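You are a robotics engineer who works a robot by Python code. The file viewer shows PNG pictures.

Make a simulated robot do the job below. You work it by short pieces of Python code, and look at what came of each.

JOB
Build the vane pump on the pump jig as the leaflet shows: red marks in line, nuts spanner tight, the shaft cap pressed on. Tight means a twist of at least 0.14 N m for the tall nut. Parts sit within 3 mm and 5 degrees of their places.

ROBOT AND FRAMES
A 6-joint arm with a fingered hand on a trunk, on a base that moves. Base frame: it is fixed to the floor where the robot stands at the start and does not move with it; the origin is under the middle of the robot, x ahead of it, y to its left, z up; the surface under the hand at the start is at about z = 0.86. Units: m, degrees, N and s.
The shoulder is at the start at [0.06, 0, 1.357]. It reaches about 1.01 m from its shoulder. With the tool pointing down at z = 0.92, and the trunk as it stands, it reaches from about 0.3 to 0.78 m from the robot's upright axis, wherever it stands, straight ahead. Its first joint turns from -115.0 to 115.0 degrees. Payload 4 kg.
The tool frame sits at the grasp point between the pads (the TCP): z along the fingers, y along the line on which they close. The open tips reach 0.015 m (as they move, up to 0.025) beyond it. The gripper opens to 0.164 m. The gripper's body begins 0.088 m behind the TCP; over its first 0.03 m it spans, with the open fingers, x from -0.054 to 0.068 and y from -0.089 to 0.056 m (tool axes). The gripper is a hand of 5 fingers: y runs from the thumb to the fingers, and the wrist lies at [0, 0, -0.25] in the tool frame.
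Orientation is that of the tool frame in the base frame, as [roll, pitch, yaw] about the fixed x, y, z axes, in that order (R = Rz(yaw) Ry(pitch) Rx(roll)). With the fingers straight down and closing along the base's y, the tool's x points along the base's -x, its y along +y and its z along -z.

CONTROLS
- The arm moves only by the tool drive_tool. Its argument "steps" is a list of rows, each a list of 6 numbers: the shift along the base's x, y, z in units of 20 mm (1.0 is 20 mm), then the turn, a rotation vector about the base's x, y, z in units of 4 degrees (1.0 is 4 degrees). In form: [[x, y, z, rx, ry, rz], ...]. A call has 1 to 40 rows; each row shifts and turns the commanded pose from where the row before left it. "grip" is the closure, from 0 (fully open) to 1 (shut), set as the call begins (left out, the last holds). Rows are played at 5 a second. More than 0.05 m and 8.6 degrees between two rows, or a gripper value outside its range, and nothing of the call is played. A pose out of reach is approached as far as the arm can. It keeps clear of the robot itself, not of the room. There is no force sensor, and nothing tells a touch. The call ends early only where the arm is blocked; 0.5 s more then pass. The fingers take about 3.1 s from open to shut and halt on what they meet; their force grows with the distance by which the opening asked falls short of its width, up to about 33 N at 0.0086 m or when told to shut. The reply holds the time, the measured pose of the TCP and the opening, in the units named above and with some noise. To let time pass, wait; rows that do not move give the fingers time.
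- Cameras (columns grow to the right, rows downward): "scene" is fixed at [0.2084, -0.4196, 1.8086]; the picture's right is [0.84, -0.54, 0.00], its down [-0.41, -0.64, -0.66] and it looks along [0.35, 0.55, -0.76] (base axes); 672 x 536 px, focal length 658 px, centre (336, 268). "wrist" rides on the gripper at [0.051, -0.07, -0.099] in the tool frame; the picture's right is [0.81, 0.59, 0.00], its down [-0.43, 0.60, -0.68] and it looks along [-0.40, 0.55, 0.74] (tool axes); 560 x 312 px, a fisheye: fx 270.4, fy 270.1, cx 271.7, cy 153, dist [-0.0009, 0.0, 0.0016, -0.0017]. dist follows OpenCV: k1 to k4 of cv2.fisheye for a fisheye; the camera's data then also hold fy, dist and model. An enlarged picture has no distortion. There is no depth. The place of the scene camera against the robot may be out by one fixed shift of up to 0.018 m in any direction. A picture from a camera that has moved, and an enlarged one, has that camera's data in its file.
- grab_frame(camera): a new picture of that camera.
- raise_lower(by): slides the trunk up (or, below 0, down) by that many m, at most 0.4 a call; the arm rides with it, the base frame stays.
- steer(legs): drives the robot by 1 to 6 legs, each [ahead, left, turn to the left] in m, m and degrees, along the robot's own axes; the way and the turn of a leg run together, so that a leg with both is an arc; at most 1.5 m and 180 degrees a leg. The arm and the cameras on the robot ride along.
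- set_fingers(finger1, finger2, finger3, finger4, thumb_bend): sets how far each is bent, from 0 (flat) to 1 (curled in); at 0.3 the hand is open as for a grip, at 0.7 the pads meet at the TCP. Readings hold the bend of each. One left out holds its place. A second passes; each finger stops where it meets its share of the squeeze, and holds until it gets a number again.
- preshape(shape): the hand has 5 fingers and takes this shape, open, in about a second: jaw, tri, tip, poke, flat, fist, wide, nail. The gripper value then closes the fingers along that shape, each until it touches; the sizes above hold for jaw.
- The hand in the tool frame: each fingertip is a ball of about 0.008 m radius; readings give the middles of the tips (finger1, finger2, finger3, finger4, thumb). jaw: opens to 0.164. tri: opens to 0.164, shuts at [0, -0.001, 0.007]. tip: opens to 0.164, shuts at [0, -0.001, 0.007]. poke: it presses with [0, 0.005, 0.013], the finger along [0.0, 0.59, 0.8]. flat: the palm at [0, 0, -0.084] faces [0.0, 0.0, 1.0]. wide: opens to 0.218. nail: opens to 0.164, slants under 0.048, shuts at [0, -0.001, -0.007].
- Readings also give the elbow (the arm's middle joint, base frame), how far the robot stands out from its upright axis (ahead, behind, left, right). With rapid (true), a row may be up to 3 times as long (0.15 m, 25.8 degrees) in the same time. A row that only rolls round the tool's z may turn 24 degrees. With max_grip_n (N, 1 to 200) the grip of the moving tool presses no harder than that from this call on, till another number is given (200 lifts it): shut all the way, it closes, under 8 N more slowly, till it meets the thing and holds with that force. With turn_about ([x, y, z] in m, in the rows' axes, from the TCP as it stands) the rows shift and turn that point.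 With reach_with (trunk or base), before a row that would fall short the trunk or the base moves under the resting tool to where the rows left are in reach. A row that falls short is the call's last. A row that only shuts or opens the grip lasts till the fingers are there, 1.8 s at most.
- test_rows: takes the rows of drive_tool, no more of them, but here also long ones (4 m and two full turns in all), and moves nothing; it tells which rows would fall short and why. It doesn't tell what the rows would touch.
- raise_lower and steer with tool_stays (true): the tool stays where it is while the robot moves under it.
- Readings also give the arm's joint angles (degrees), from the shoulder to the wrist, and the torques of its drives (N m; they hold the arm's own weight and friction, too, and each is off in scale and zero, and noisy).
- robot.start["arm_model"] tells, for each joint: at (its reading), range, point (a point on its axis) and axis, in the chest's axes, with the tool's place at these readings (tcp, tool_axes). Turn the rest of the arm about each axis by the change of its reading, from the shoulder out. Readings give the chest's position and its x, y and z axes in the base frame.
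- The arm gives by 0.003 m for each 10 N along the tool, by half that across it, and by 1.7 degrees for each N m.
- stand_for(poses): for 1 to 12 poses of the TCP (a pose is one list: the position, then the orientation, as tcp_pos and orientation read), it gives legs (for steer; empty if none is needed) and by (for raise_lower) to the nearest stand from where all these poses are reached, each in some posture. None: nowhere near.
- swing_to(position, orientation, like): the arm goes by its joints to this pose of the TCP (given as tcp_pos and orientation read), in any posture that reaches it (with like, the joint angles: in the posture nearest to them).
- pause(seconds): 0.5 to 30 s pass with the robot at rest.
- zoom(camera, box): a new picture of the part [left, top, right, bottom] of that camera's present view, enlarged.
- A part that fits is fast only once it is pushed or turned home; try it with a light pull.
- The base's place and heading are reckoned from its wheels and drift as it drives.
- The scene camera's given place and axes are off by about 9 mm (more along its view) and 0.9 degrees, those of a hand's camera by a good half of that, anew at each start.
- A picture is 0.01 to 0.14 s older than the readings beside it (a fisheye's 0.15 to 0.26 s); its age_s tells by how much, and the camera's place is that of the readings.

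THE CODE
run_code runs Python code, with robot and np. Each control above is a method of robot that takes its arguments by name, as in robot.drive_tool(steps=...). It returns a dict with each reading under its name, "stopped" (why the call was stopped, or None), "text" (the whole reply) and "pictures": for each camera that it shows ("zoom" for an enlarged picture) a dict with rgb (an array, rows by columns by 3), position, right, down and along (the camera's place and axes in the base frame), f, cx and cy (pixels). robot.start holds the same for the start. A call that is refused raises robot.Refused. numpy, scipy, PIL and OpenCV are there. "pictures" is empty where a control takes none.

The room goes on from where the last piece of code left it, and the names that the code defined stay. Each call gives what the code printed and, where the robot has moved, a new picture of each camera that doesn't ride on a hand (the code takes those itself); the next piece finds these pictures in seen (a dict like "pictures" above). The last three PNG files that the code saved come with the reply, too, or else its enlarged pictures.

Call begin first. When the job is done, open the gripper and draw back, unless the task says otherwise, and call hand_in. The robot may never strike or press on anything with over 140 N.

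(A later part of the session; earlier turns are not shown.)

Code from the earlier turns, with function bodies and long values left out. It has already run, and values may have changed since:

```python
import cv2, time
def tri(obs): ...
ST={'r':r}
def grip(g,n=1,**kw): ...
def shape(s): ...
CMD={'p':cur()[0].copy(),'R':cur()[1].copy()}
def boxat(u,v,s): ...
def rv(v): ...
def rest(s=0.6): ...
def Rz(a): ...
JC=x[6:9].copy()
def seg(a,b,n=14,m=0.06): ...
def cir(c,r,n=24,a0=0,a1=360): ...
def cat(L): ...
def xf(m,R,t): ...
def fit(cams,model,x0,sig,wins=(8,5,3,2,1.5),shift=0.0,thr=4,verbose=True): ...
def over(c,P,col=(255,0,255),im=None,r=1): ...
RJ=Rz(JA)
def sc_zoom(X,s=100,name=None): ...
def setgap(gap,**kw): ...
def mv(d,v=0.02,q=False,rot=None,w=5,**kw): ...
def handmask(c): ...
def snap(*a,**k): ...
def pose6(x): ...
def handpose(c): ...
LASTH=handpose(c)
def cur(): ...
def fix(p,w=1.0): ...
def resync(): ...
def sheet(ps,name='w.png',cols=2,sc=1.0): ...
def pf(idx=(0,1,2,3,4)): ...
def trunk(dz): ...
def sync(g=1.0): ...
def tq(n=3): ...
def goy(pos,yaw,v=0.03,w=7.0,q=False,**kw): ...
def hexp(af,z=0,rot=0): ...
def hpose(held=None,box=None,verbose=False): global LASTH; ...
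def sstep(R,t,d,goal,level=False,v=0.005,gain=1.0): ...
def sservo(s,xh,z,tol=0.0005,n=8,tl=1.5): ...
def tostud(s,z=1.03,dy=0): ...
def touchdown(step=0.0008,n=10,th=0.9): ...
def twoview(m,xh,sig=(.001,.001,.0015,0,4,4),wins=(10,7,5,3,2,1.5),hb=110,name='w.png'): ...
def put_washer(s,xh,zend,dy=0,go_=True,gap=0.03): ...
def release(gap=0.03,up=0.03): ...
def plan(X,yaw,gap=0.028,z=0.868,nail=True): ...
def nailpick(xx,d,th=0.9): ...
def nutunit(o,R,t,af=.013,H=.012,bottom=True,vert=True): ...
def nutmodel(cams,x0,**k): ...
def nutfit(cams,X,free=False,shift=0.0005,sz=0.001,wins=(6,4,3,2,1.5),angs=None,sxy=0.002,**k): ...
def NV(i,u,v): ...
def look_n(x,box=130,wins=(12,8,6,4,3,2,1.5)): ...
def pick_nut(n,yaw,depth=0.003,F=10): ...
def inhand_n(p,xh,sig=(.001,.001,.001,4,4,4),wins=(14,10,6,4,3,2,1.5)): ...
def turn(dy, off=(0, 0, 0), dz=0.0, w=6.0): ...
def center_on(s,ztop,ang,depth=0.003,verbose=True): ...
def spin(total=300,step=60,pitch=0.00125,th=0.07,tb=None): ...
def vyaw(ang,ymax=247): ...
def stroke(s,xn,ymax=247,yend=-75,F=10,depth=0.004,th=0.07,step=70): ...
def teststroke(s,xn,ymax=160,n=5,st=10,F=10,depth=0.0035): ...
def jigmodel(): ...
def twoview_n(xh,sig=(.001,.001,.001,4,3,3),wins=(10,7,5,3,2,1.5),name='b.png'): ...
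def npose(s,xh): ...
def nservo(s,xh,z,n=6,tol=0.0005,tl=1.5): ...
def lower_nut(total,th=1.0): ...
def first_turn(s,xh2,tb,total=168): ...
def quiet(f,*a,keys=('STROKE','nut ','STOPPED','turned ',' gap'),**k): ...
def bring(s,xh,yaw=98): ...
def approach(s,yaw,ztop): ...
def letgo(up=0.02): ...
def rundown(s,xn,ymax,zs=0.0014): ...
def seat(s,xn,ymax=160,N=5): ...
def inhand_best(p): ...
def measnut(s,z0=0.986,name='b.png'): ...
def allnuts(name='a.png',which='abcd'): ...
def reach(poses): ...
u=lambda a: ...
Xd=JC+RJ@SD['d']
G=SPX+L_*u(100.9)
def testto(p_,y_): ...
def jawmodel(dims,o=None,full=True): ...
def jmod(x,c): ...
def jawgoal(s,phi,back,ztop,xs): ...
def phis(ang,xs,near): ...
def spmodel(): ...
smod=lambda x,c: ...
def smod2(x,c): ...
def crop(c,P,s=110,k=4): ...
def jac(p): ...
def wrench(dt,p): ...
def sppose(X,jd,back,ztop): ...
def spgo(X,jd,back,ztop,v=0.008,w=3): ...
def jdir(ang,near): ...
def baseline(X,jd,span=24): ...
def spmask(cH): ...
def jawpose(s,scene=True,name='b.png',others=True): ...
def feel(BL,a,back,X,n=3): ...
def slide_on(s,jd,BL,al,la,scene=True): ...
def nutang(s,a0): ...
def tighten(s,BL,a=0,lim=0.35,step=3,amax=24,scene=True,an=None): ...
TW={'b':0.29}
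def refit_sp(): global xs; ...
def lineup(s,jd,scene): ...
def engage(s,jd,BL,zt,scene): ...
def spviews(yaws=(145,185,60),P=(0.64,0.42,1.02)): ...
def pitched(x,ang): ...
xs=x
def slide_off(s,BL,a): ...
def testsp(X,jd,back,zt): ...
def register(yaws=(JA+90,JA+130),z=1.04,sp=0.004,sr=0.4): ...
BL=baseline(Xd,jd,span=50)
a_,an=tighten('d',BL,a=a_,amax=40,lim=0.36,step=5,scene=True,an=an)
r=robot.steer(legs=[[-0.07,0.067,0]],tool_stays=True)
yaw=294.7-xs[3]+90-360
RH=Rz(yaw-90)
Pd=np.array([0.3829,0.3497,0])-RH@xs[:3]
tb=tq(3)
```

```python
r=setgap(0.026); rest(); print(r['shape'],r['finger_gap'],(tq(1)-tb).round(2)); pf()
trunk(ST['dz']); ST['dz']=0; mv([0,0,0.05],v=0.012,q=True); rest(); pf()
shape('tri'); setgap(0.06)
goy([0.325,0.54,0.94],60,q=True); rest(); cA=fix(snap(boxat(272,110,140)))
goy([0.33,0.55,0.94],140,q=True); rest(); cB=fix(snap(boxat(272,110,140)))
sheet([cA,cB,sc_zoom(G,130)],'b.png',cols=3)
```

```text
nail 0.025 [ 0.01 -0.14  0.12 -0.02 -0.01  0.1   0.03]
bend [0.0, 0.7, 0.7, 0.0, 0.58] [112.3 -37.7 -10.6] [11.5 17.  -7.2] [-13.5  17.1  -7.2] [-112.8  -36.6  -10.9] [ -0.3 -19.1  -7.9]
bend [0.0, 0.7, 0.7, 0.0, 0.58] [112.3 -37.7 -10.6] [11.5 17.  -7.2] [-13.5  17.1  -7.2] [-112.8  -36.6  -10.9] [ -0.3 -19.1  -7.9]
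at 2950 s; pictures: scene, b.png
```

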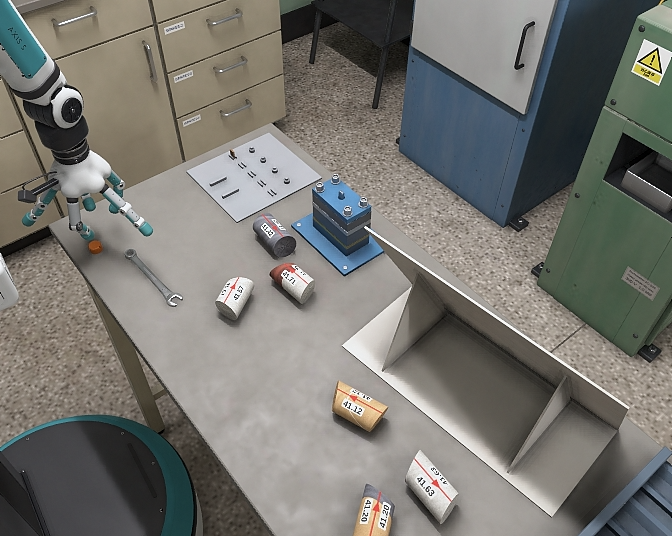

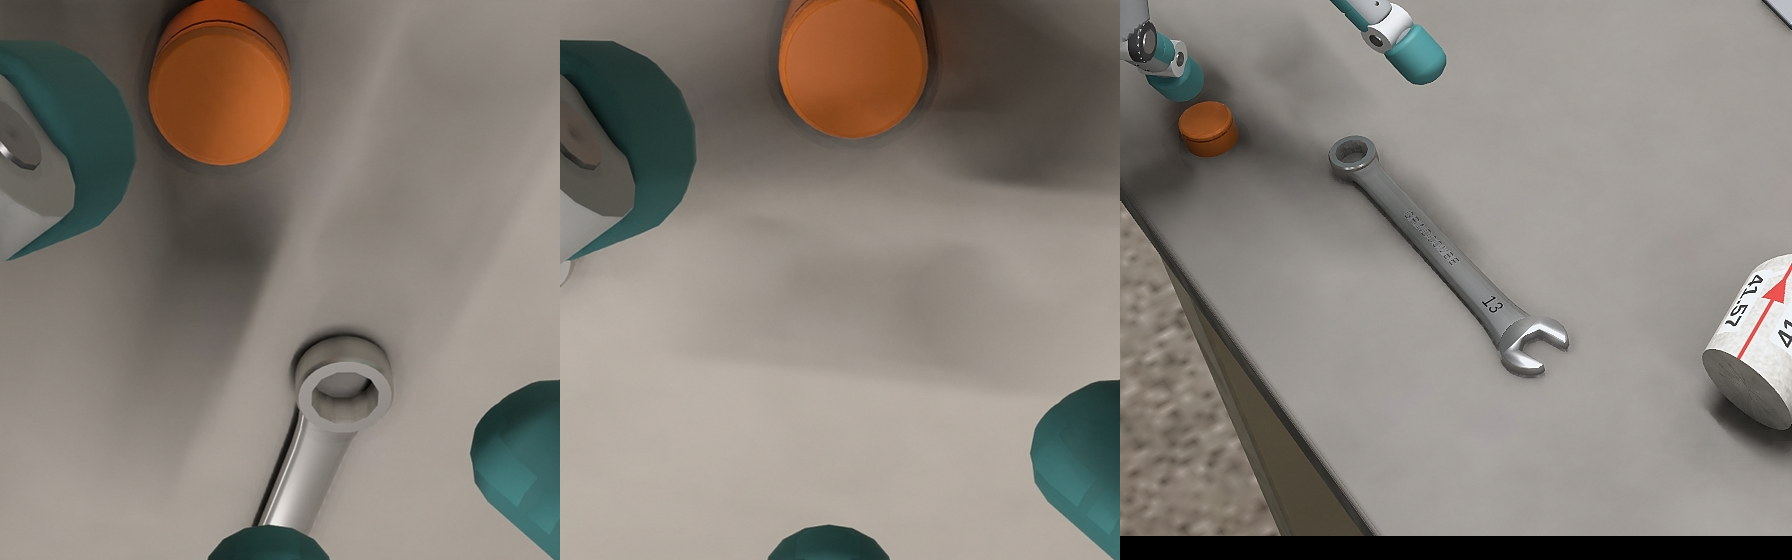

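```python
goy([0.315,0.555,0.915],140,q=True); rest(); cC=fix(snap(boxat(272,100,140)))
goy([0.315,0.555,0.915],30,q=True); rest(); cD=fix(snap(boxat(272,100,140)))
print(tri([(cA,220,97),(cB,853-560,66)]))
Xo=tri([(cA,220,97),(cB,853-560,66)])[0]
zc=sc_zoom(Xo,60)
def capmod(x,c):
    o=c['position']-x[:3]; az=np.arctan2(o[1],o[0]); a=az+np.radians(np.linspace(-70,70,16)); b=az+np.pi+np.radians(np.linspace(-95,95,24))
    arc=lambda a,r,z:(np.c_[r*np.cos(a),r*np.sin(a),0*a+z],np.c_[-np.sin(a),np.cos(a),0*a])
    return xf(cat([arc(b,x[3],0),arc(a,x[4],-x[5])]),np.eye(3),x[:3])
xo,inf=fit([cA,cB,cC,cD],capmod,np.r_[Xo,0.011,0.0117,Xo[2]-0.8603],[.002,.002,.002,.001,.001,.002],wins=(14,10,7,5,3,2,1.5),shift=0.0007)
sheet([over(c,capmod(xo,c)[0],r=0.7) for c in inf['cams'][2:]]+[zc],'b.png',cols=3)
```

```text
(array([0.3111, 0.5497, 0.8743]), [0.0006, 0.0006])
fit [0.3108 0.55   0.8747 0.0118 0.0118 0.013 ] n 137/160 med 0.13 inl 0.99
at 2956 s; pictures: scene, b.png
```

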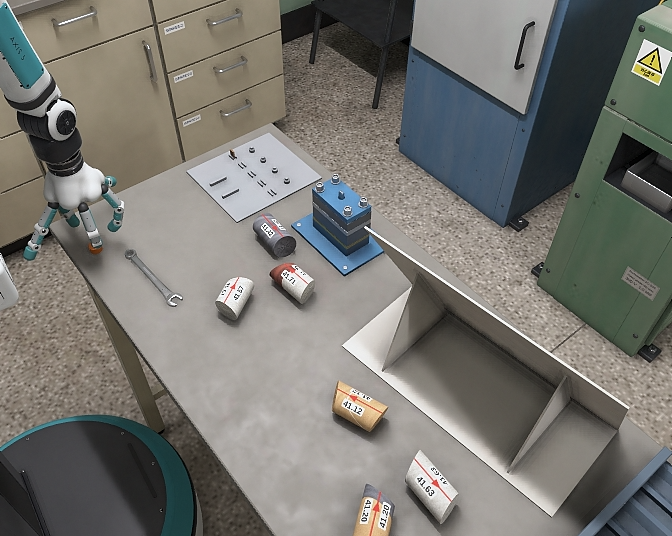

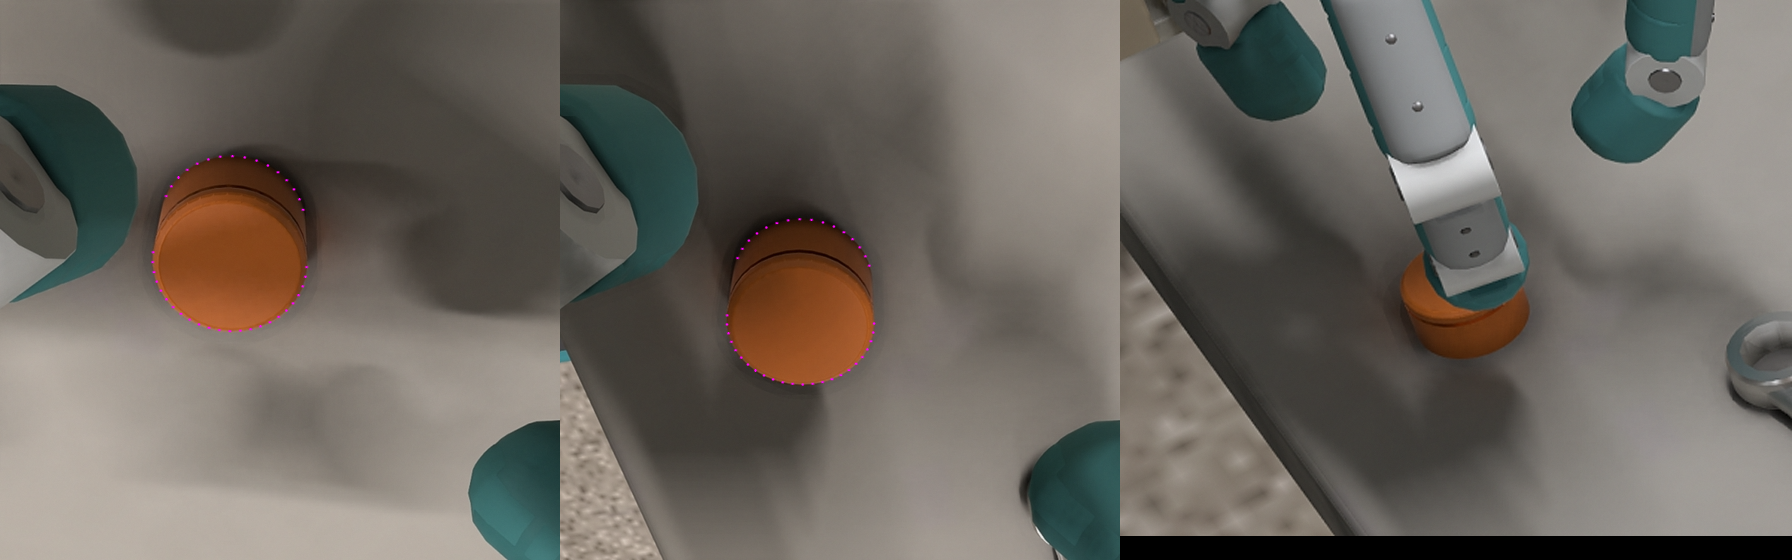

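```python
CAP=dict(r=0.0118,h=0.0135)
setgap(0.042); goy([xo[0],xo[1],0.895],30,v=0.012,q=True)
def look_cap(x):
    rest(); c=fix(snap(boxat(272,130,150))); xx,inf=fit([c],capmod,x,[.002,.002,.0003,0,0,0],wins=(14,10,6,4,3,2,1.5),thr=3); return c,xx,handpose(c)[1]
for i in range(3):
    c,xx,pH=look_cap(xo); d=np.r_[xx[:2],xx[2]-0.0035+0.0062]-pH; print(d*1000)
    assert np.hypot(*d[:2])<0.006
    if np.hypot(*d[:2])<0.0009 and i>0: break
    if i<2: mv(np.r_[d[:2],d[2]+0.004 if i==0 else 0],v=0.005,q=True)
im=over(c,capmod(xx,c)[0],r=0.6)
trunk(d[2]); r=grip(1.0,n=4,max_grip_n=12); rest(0.8); print(r['finger_gap']); pf()
mv([0,0,0.008],v=0.004,q=True); rest(); trunk(-d[2]); mv([0,0,0.03],v=0.01,q=True); rest(); pf()
p=snap(boxat(272,140,130)); sheet([im,p,sc_zoom(CMD['p'],80)],'b.png',cols=3)
```

```text
fit [0.3121 0.5483 0.8761 0.0118 0.0118 0.013 ] n 40/40 med 0.19 inl 0.90
[  2.3415  -0.9301 -17.7812]
fit [0.3114 0.5497 0.8748 0.0118 0.0118 0.013 ] n 40/40 med 0.15 inl 0.97
[-1.0262 -0.2097 -4.3841]
fit [0.3113 0.55   0.8734 0.0118 0.0118 0.013 ] n 40/40 med 0.18 inl 0.97
[ 0.2212  0.0485 -3.5287]
0.0195
bend [0.17, 0.65, 0.65, 0.17, 0.66] [100.4 -33.5  -0.1] [10.9 13.8  6.2] [-11.8  14.8   6.6] [-99.1 -31.9   0.9] [ -0.4 -17.1   6.8]
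bend [0.17, 0.66, 0.65, 0.17, 0.66] [100.4 -33.5  -0.1] [10.2 14.2  5.6] [-12.4  14.1   6.6] [-99.1 -31.9   0.9] [ -0.4 -16.2   6.6]
at 2968 s; pictures: scene, b.png
```

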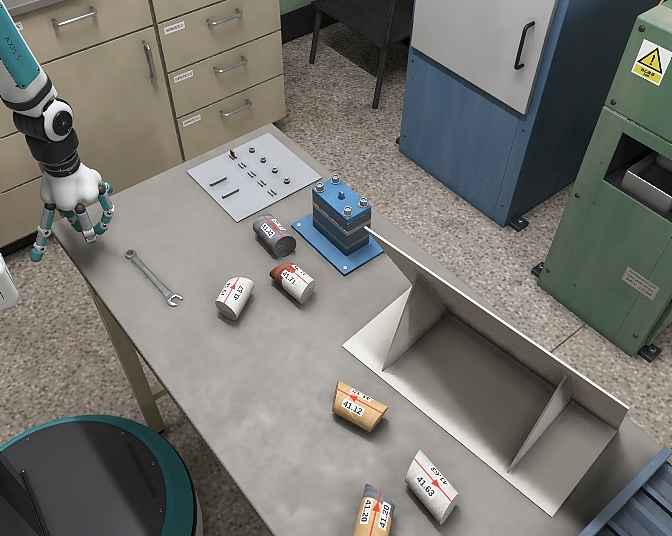

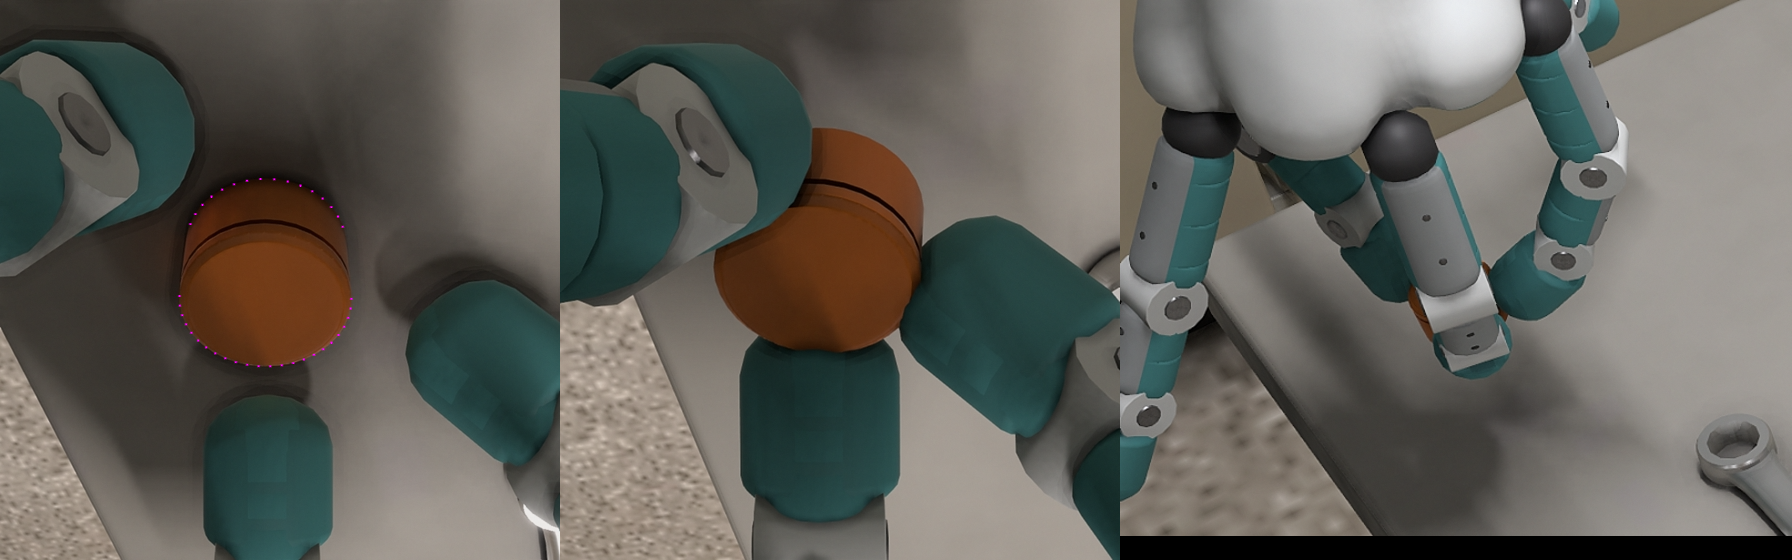

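```python
mv([0,0,0.08],v=0.02,q=True); goy([0.50,0.38,1.12],70,v=0.025,q=True)
ax=np.cross([0,0,-1],u(250)); print(ax)
r=robot.test_rows(steps=[[0,0,0,*map(float,ax*5/4)]]*14); print(r['text'][:400])
if 'every row is in reach' in r['text']:
    mv([0,0,0],rot=ax*70,w=4,q=True); rest(); print(ST['r']['joint angles'])
    z=sc_zoom(cur()[0],60,'a.png')
```

```text
[-0.9397  0.342   0.    ]
would fall short: row 11, 12, 13, 14 (row 11: joint 5 at its end (1 is at the shoulder); short by 0.001 m and 5.0 degrees; no clear posture reaches the last pose from here; it does with the base 0.071 m ahead and 0.071 to the left and the trunk moved by 0.15; it does with the tool turned by [28.0, -10.0, 0.0] degrees about the base axes; with reach_with the robot looks for a place from which the r
at 2973 s; pictures: scene
```

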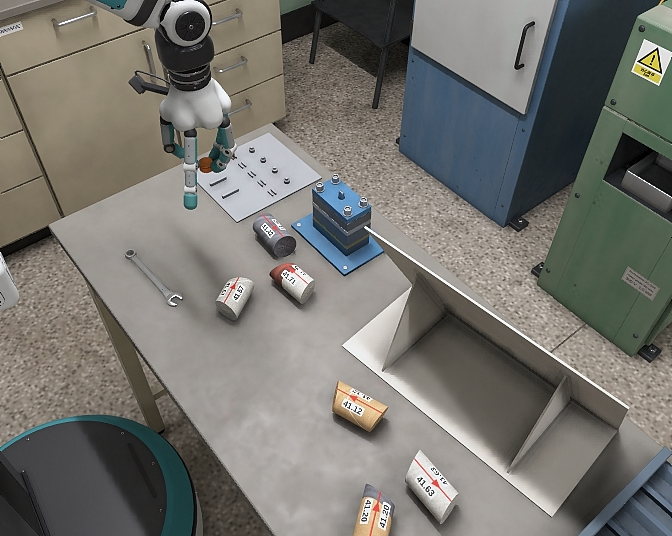

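```python
cam=np.array([0.2084,-0.4196,1.8086]); opts=[]
for az in (265,275,285,295):
    for tl in (65,75,85):
        ax=np.cross([0,0,-1],u(az)); r=robot.test_rows(steps=[[0,0,0,*map(float,ax*5/4)]]*(tl//5)); ok='every row is in reach' in r['text']
        zt=rv(ax*np.radians(tl))@np.array([0,0,-1.]); dc=cam-CMD['p']; dt_=zt@dc/np.linalg.norm(dc); print(az,tl,ok,round(dt_,2))
        if ok: opts.append((dt_,az,tl))
if opts:
    dt_,az,tl=max(opts); ax=np.cross([0,0,-1],u(az)); mv([0,0,0],rot=ax*tl,w=4,q=True); rest(); print(az,tl,ST['r']['joint angles'])
    z=sc_zoom(cur()[0],60,'a.png')
```

```text
265 65 False 0.41
265 75 False 0.56
265 85 False 0.69
275 65 True 0.37
275 75 False 0.52
275 85 False 0.65
285 65 True 0.31
285 75 True 0.45
285 85 False 0.58
295 65 True 0.23
295 75 True 0.37
295 85 False 0.49
285 75 [-28.9, 30.8, 0.0, 122.5, -70.3, 80.8, 98.7]
at 2977 s; pictures: scene, a.png
```

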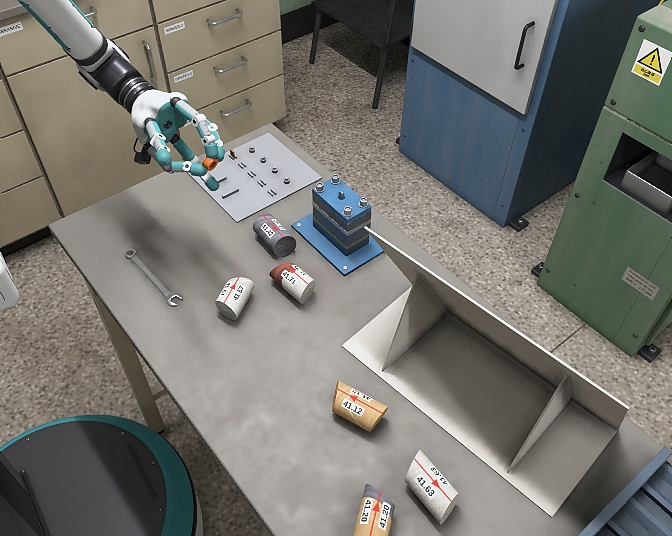

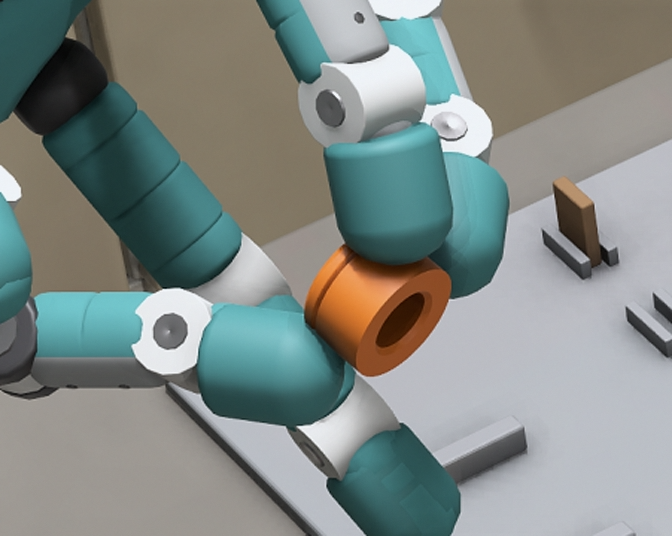

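```python
mv([0,0,0],rot=-ax*tl,w=4,q=True); rest(); print(ST['r']['joint angles'])
goy([JC[0],JC[1],1.06],95,v=0.025,q=True); goy([JC[0],JC[1],1.015],95,v=0.01,q=True); rest(); pf()
def capedges(o,R_,t_,r=0.0118,h=0.0132):
    a_=(o-t_)@R_; az=np.arctan2(a_[1],a_[0]); arc=lambda a,r,z:(np.c_[r*np.cos(a),r*np.sin(a),0*a+z],np.c_[-np.sin(a),np.cos(a),0*a])
    L=[arc(az+np.pi+np.radians(np.linspace(-85,85,30)),r,0),arc(az+np.radians(np.linspace(-80,80,30)),r,-h)]
    b=np.arccos(min(1,r/np.hypot(*a_[:2])))
    for sg in (1,-1):
        q=r*np.array([np.cos(az+sg*b),np.sin(az+sg*b),0]); L.append(seg(q,q-[0,0,h],8,0.15))
    return cat(L)
def orange(c):
    im=cv2.GaussianBlur(c['rgb'],(0,0),1).astype(float); return (im[...,0]>1.5*im[...,1])&(im[...,0]>2.2*im[...,2])&(im[...,0]>35)
def cappose(xc,name='b.png',sig=(.001,.001,.001,0,3,3)):
    RH,pH=hpose(); pz=snap(boxat(272,135,120)); c=ST['cj']; cw=dict(pz,position=c['position'],right=c['right'],down=c['down'],along=c['along'])
    z=sc_zoom(pH+RH@xc[:3],90); z['hand']=cv2.erode(handmask(z),np.ones((3,3)))
    for c_ in (cw,z): c_['hand']=np.maximum(c_['hand'],1-cv2.dilate(orange(c_).astype(np.float32),np.ones((31,31) if c_ is cw else (17,17))))
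    R0,t0=pose6(xc); U={id(c_['rgb']):capedges(c_['position'],RH@R0,pH+RH@t0) for c_ in (cw,z)}
    mod=lambda x,c_: xf(xf(U[id(c_['rgb'])],*pose6(x)),RH,pH)
    x,inf=fit([cw,z],mod,xc,sig,wins=(10,7,5,3,2,1.5),thr=3,shift=0.0004,verbose=False)
    R0,t0=pose6(x); R=RH@R0; t=pH+RH@t0-R[:,2]*0.0132; d=RJ.T@(t-JC); n=RJ.T@R[:,2]; a=np.degrees([-n[1],n[0]])
    print('cap in hand',(x[:3]*1000).round(2),x[4:].round(1),'n %d inl %.2f'%(inf['n'],inf['inl']),'| bottom',(d*1000).round(2),'tilt',a.round(1),'hand off',((pH-cur()[0])*1000).round(1))
    cw2,z2=inf['cams']; sheet([over(cw2,mod(x,cw)[0],r=0.7),crop(z2,mod(x,z)[0],s=187,k=3)],name); return x,R,t,d,a
xc=np.array([0,0,-0.0032,0,0,0.]); xc,R,t,d,a=cappose(xc); xc,R,t,d,a=cappose(xc)
sheet([over(ST['cj'],ST['cj']['vis'],r=0.6)],'a.png')
```

```text
[4.1, 10.5, 0.0, 118.5, 2.7, 51.3, 14.2]
bend [0.17, 0.66, 0.66, 0.17, 0.65] [100.4 -33.5  -0.1] [10.1 14.2  6.2] [-10.2  12.8   5.9] [-99.1 -31.9   0.9] [ -0.4 -16.7   5.9]
cap in hand [ 0.19 -1.59 -3.1 ] [ 5.4 -5.6] n 66 inl 0.94 | bottom [ 1.62  0.9  16.91] tilt [ 5.6 -5.8] hand off [-0.9 -0.9 -1.1]
cap in hand [ 0.13 -1.7  -3.04] [ 5.1 -6. ] n 65 inl 0.97 | bottom [ 1.62  0.73 16.94] tilt [ 5.3 -6.2] hand off [-0.9 -0.9 -1.1]
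at 2988 s; pictures: scene, b.png, a.png
```

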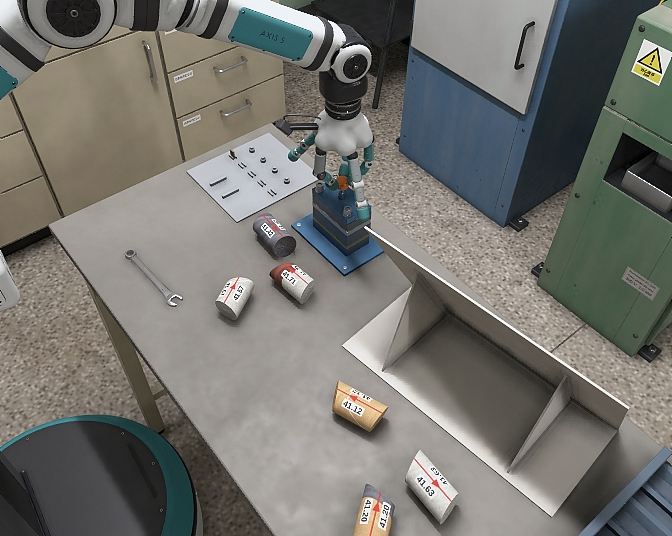

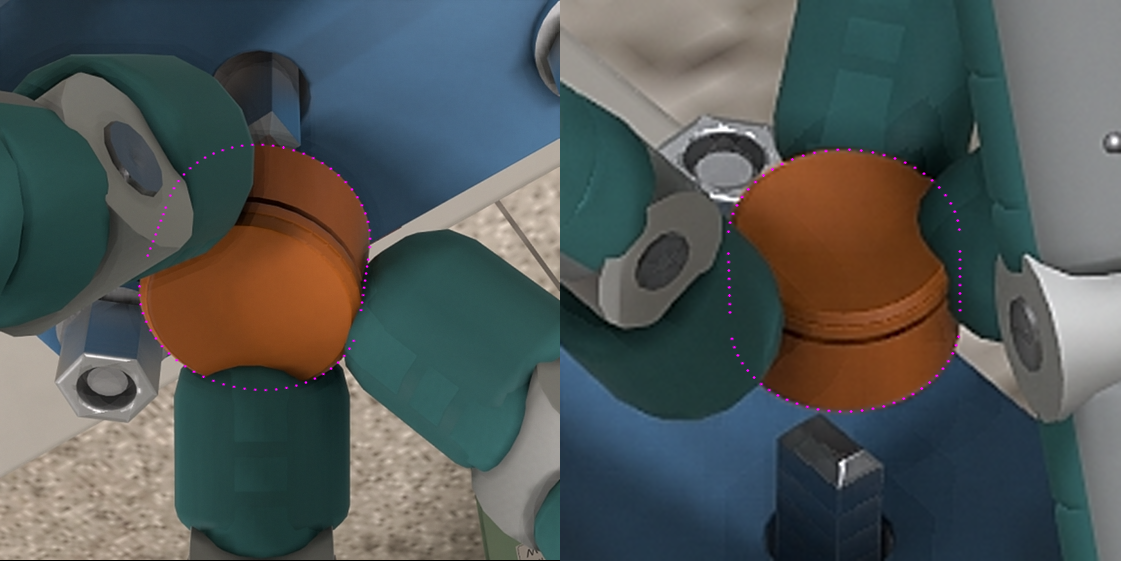

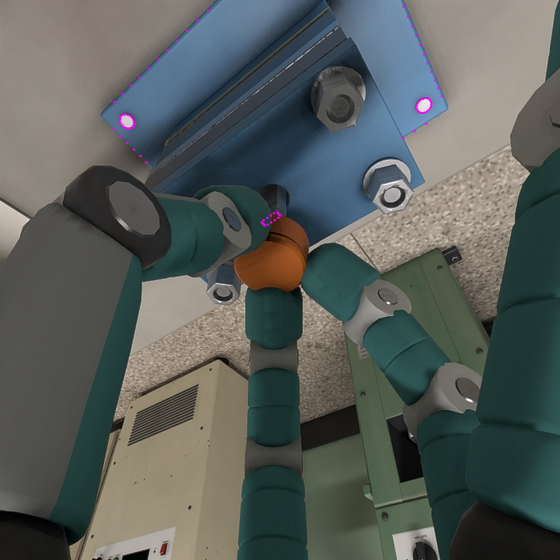

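```python
def capedges2(o,R_,t_,dims):
    r,h,zg,gw,rb=dims; a_=(o-t_)@R_; az=np.arctan2(a_[1],a_[0]); arc=lambda a,r,z:(np.c_[r*np.cos(a),r*np.sin(a),0*a+z],np.c_[-np.sin(a),np.cos(a),0*a])
    near=az+np.radians(np.linspace(-70,70,24))
    L=[arc(az+np.pi+np.radians(np.linspace(-85,85,30)),r,0),arc(az+np.radians(np.linspace(-80,80,30)),rb,-h),arc(near,rb,-zg+gw),arc(near,rb,-zg-gw)]
    b=np.arccos(min(1,r/np.hypot(*a_[:2])))
    for sg in (1,-1):
        q=rb*np.array([np.cos(az+sg*b),np.sin(az+sg*b),0]); L.append(seg(q,q-[0,0,h],8,0.15))
    return cat(L)
tv=[cA,cB,cC,cD,c]
m_=lambda x,c_: xf(capedges2(c_['position'],np.eye(3),xo[:3],x[3:8]),np.eye(3),x[:3])
for zg in (0.003,0.0036):
    xd,inf=fit(tv,m_,np.r_[xo[:3],0.0118,0.013,zg,0.0003,0.0118],[.001,.001,.001,.0004,.001,.001,0.0001,.0004],wins=(8,6,4,3,2,1.5),shift=0.0008,thr=3); print(xd[3:]*1000,inf['sd'][3:]*1000)
sheet([over(c_,m_(xd,c_)[0],r=0.5) for c_ in inf['cams'][2:]],'b.png',cols=3)
```

```text
fit [0.3109 0.5499 0.8744 0.0118 0.0129 0.0019 0.     0.0119] n 557/620 med 0.15 inl 0.95
[11.8436 12.867   1.924   0.0045 11.8565] [0.0544 0.0744 0.0412 0.0118 0.053 ]
fit [0.3109 0.5499 0.8744 0.0118 0.0129 0.0019 0.     0.0119] n 557/620 med 0.15 inl 0.95
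[11.8435 12.8688  1.9254  0.0045 11.8567] [0.0544 0.0744 0.0413 0.0118 0.053 ]
at 2988 s; pictures: b.png
```

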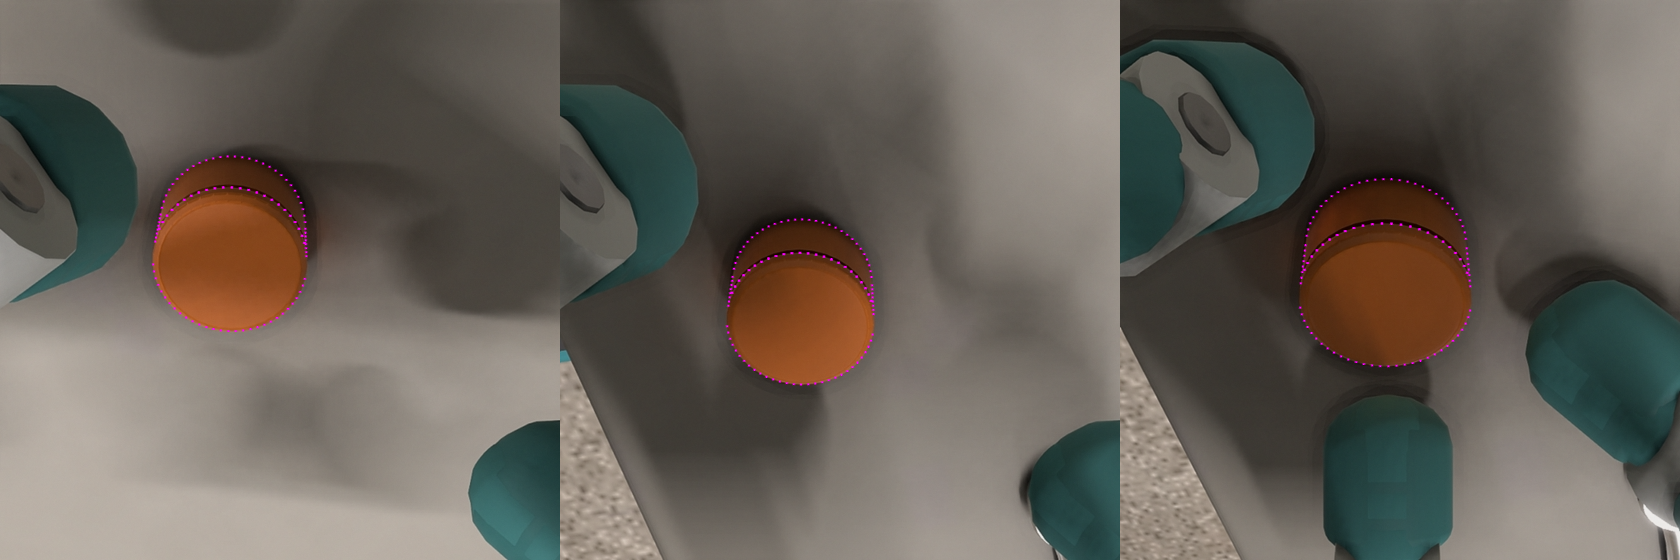

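```python
CD=np.r_[xd[3:6],0,xd[7]]
capedges=lambda o,R_,t_: capedges2(o,R_,t_,CD)
for x0 in (xc,np.array([0,0,-0.0032,0,0,0.])):
    xc,R,t,d,a=cappose(x0,sig=(.001,.001,.001,0,5,5)); xc,R,t,d,a=cappose(xc,sig=(.001,.001,.001,0,5,5))
```

```text
cap in hand [-0.06 -1.38 -3.03] [ 3.6 -4.9] n 118 inl 0.86 | bottom [ 1.28  0.66 16.93] tilt [ 3.7 -5.1] hand off [-0.9 -0.9 -1.1]
cap in hand [ 0.08 -1.41 -2.95] [ 3.6 -5. ] n 120 inl 0.90 | bottom [ 1.46  0.62 17.01] tilt [ 3.7 -5.2] hand off [-0.8 -0.9 -1.1]
cap in hand [-0.04 -1.35 -3.26] [ 3.3 -8.3] n 113 inl 0.78 | bottom [ 1.94  0.64 16.79] tilt [ 3.4 -8.5] hand off [-1.  -0.9 -1.1]
cap in hand [ 0.35 -1.66 -2.97] [ 3.5 -4. ] n 118 inl 0.99 | bottom [ 1.33  0.43 16.93] tilt [ 3.7 -4.2] hand off [-1.  -0.8 -1.2]
at 2990 s; pictures: scene, b.png
```

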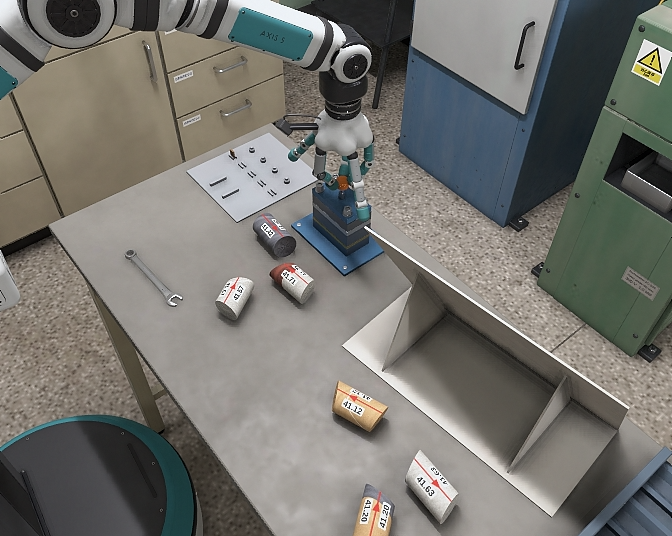

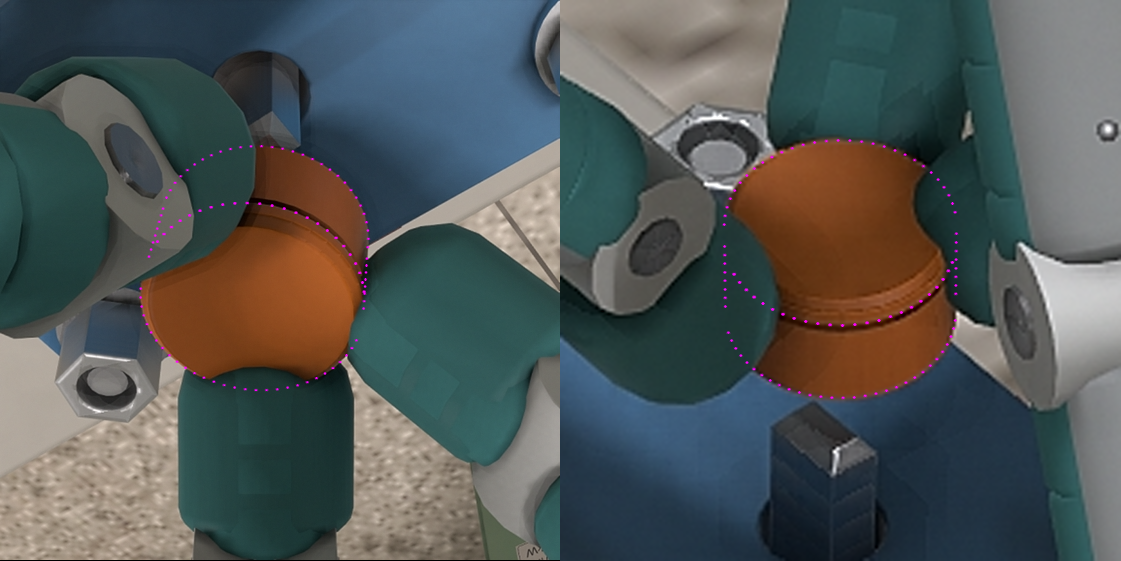

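```python
def capservo(xc,z,n=6,tol=0.0005,tl=1.3):
    for i in range(n):
        xc,R,t,d,a=cappose(xc)
        if np.hypot(*d[:2])<tol and abs(d[2]-z)<0.0012 and np.hypot(*a)<tl: break
        if i<n-1: sstep(R,t,d,[0,0,z],level=np.hypot(*a)>=tl,gain=1.0 if np.linalg.norm(d-[0,0,z])>0.002 else 0.75)
    return xc,R,t,d,a
xc,R,t,d,a=capservo(xc,0.008,n=2); xc,R,t,d,a=capservo(xc,0.0045,n=8); pf()
```

```text
cap in hand [ 0.16 -1.9  -2.97] [ 4.4 -4.9] n 114 inl 0.96 | bottom [ 1.39  0.39 16.96] tilt [ 4.5 -5. ] hand off [-0.9 -0.8 -1.2]
cap in hand [ 0.01 -1.92 -2.91] [ 4.4 -5.2] n 119 inl 0.86 | bottom [-0.6  -1.5   8.53] tilt [-0.1 -0.1] hand off [-0.5 -0.7  0.5]
cap in hand [ 0.08 -2.08 -2.95] [ 4.6 -5.5] n 128 inl 0.72 | bottom [-0.65 -1.55  8.57] tilt [ 0.2 -0.5] hand off [-0.8 -0.6  0.5]
cap in hand [-0.2  -1.84 -3.06] [ 4.3 -5. ] n 118 inl 0.82 | bottom [1.42 0.89 3.84] tilt [-0.3  0.4] hand off [ 0.7 -0.7 -1.7]
cap in hand [-0.   -2.   -3.08] [ 4.4 -5.1] n 123 inl 0.85 | bottom [-0.96 -0.53  4.59] tilt [-0.2  0.2] hand off [-1.2  0.   0.4]
cap in hand [ 0.43 -2.27 -2.83] [ 4.3 -4.4] n 119 inl 0.87 | bottom [-0.24 -0.38  3.98] tilt [-0.2  0.6] hand off [-1.5 -0.6 -0.7]
bend [0.17, 0.66, 0.66, 0.17, 0.65] [100.4 -33.5  -0.1] [ 9.4 12.8  5.2] [-10.2  13.6   6.7] [-99.1 -31.9   0.9] [ -0.4 -16.7   5.9]
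at 2997 s; pictures: scene, b.png
```

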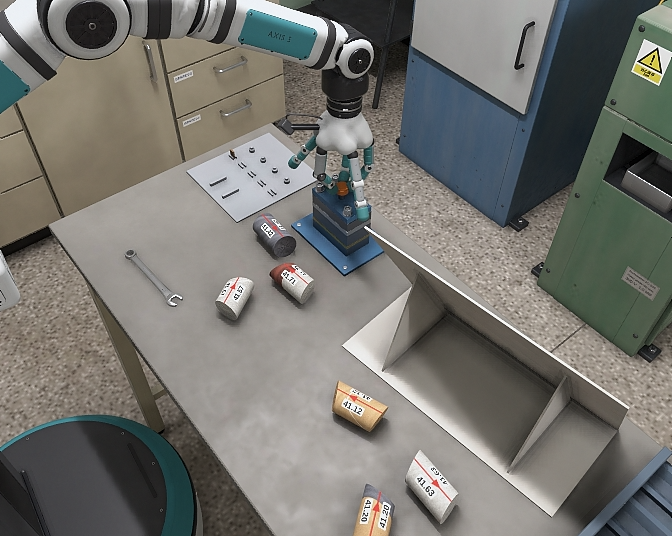

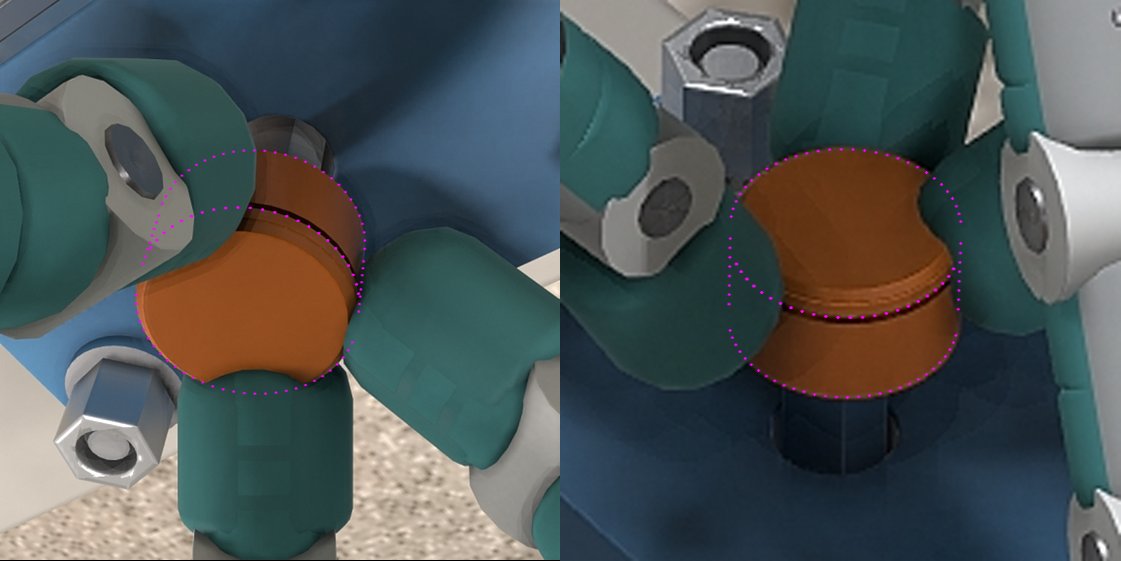

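```python
rest(); z=sc_zoom(JC,90); c=ST['cj']; pz=snap(boxat(272,115,100)); cw=dict(pz,position=c['position'],right=c['right'],down=c['down'],along=c['along'])
zc_=0.9685-JC[2]
SH=xf(cat([seg(np.array([sx*.003,sy*.005,zc_]),np.array([sx*.003,sy*.005,0.0]),10,0.05) for sx in(1,-1) for sy in (1,-1)]+[cir((0,0,zc_),0.0065,30)]),RJ,JC)[0]
RH,pH=LASTH; R0,t0=pose6(xc); CP=xf(xf(capedges(z['position'],RH@R0,pH+RH@t0),R0,t0),RH,pH)[0]
z2=dict(z,rgb=(255*(z['rgb']/255.)**0.55).astype(np.uint8))
sheet([over(cw,SH,r=0.6),crop(z2,np.vstack([SH,CP]),s=140,k=4)],'b.png')
```

```text
at 2997 s; pictures: scene, b.png
```

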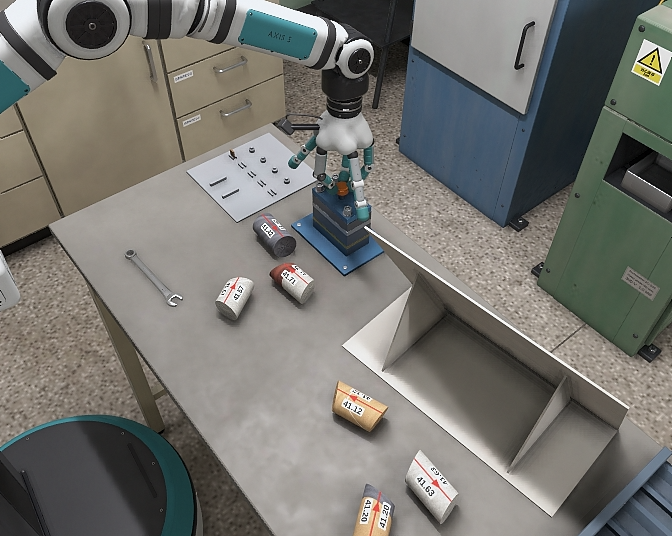

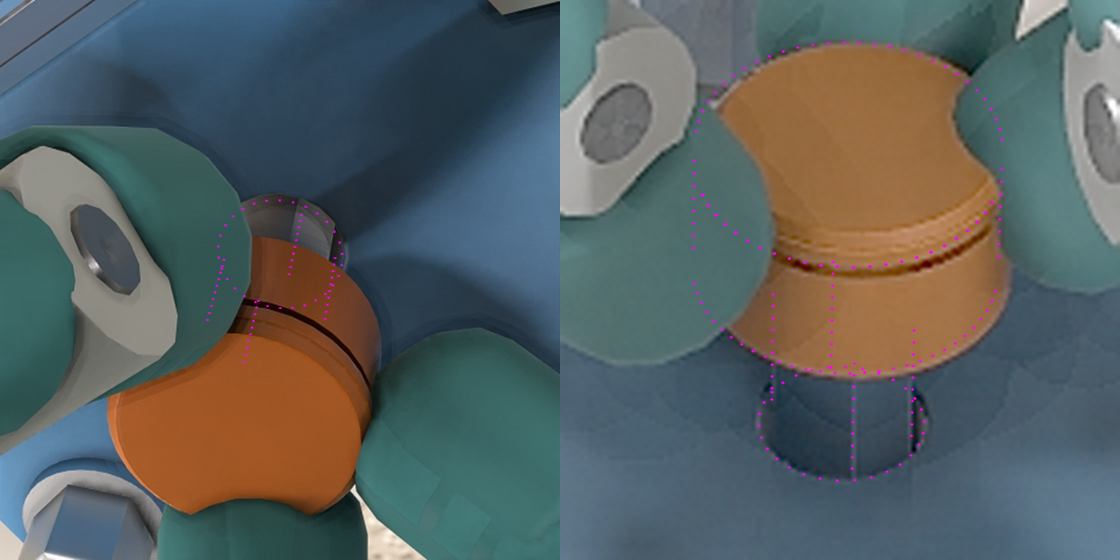

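```python
tb=tq(4); ST['dz']=0
def fw(n=2): return wrench(tq(n)-tb,np.r_[JC[:2],0.98])
for i in range(16):
    trunk(-0.001); ST['dz']+=0.001; w=fw(); print('dz %.0f'%(ST['dz']*1000),ST['r']['tcp_pos'],'F',w[:3].round(1))
    if -w[2]>4.5: break
xc2,R,t,d,a=cappose(xc); pf()
```

```text
dz 1 [0.7262, 0.3196, 1.0014] F [0.  0.  0.1]
dz 2 [0.7253, 0.3195, 0.999] F [-0.1  0.3  0. ]
dz 3 [0.7274, 0.3191, 0.999] F [-0.  -0.  -0.2]
dz 4 [0.7259, 0.3198, 0.9974] F [ 0.1 -0.1 -0.2]
dz 5 [0.7255, 0.3192, 0.9961] F [-0.2 -0.6 -1.1]
dz 6 [0.7256, 0.3197, 0.9954] F [ 0.3 -0.3 -0.1]
dz 7 [0.7246, 0.3191, 0.9941] F [ 1.3 -0.6 -0.5]
dz 8 [0.7259, 0.3188, 0.9939] F [ 0.7 -1.4 -0.1]
dz 9 [0.7254, 0.3191, 0.9917] F [ 0.1 -0.3 -0. ]
dz 10 [0.7268, 0.32, 0.9913] F [ 1.  -0.6  0.1]
dz 11 [0.7253, 0.3203, 0.9892] F [-0.2  0.  -0. ]
dz 12 [0.7264, 0.3192, 0.9886] F [ 1.1 -1.4 -0.8]
dz 13 [0.7265, 0.3194, 0.9882] F [ 2.1 -1.4 -1.9]
dz 14 [0.7261, 0.32, 0.9882] F [ 3.  -1.5 -4. ]
dz 15 [0.7261, 0.3201, 0.9882] F [ 3.3 -1.1 -4.5]
dz 16 [0.726, 0.32, 0.9879] F [ 2.8 -2.2 -5.9]
cap in hand [-0.04 -2.6  -2.11] [ 3.8 -8.3] n 116 inl 0.74 | bottom [ 0.46 -0.23 -7.6 ] tilt [-0.6 -3.2] hand off [-1.  -0.2  0.5]
bend [0.17, 0.67, 0.66, 0.17, 0.65] [100.4 -33.5  -0.1] [ 8.9 13.2  5.7] [-9.7 14.   6.1] [-99.1 -31.9   0.9] [  0.  -15.7   5.8]
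at 3026 s; pictures: scene, b.png
```

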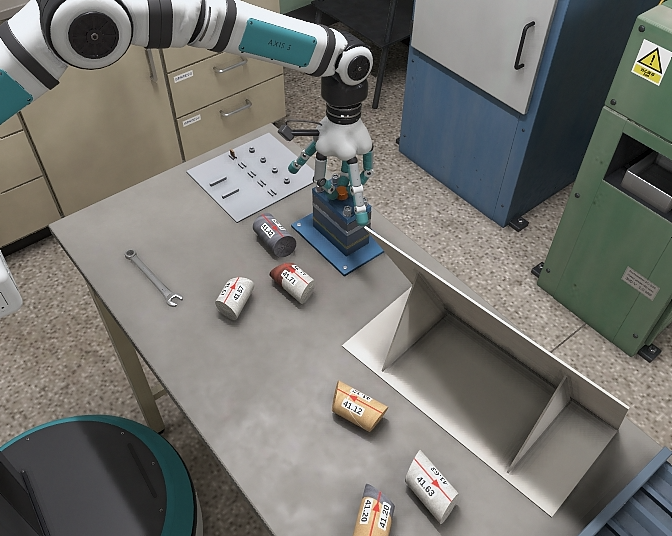

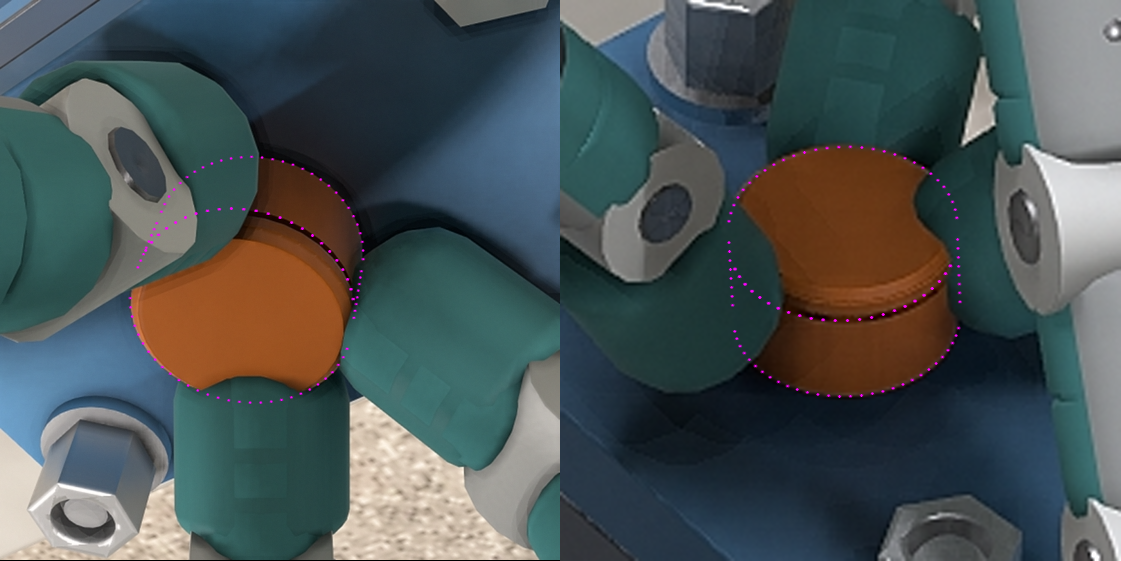

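```python
trunk(0.002); ST['dz']-=0.002; setgap(0.036); rest(); trunk(ST['dz']); ST['dz']=0; mv([0,0,0.02],v=0.01,q=True); setgap(0.06)
goy([JC[0],JC[1],1.03],95,q=True)
def meascap(z0=0.9865,name='b.png'):
    RH,pH=hpose(); c=ST['cj']; pz=snap(boxat(272,115,110)); cw=dict(pz,position=c['position'],right=c['right'],down=c['down'],along=c['along'],sh=0.0008)
    z=sc_zoom(JC,90); z['hand']=cv2.erode(handmask(z),np.ones((3,3))); z['sh']=1e-5; best=None
    for dz in (-0.0015,0,0.0015):
        x0=np.r_[JC[:2],z0+dz,0,0,0]; U={id(c_['rgb']):capedges(c_['position'],*pose6(x0)) for c_ in (cw,z)}; mod=lambda x,c_: xf(U[id(c_['rgb'])],*pose6(x))
        x,inf=fit2([cw,z],mod,x0,[.0003,.0003,.002,0,2,2],wins=(10,7,5,3,2,1.5),thr=3,shift=0.0005,verbose=False); sc=inf['n']*inf['inl']
        if best is None or sc>best[0]: best=(sc,x,inf,mod)
    _,x,inf,mod=best; print('cap top rel. jig',((x[:3]-JC)*1000).round(2),'tilt',x[4:].round(1),'n %d inl %.2f'%(inf['n'],inf['inl']))
    sheet([over(inf['cams'][0],mod(x,cw)[0],r=0.6),crop(z,mod(x,z)[0],s=187,k=3)],name); return x,z
xk0,zk0=meascap()
```

```text
cap top rel. jig [ 0.28 -0.42  5.78] tilt [0.1 0.3] n 244 inl 0.91
at 3032 s; pictures: scene, b.png
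```

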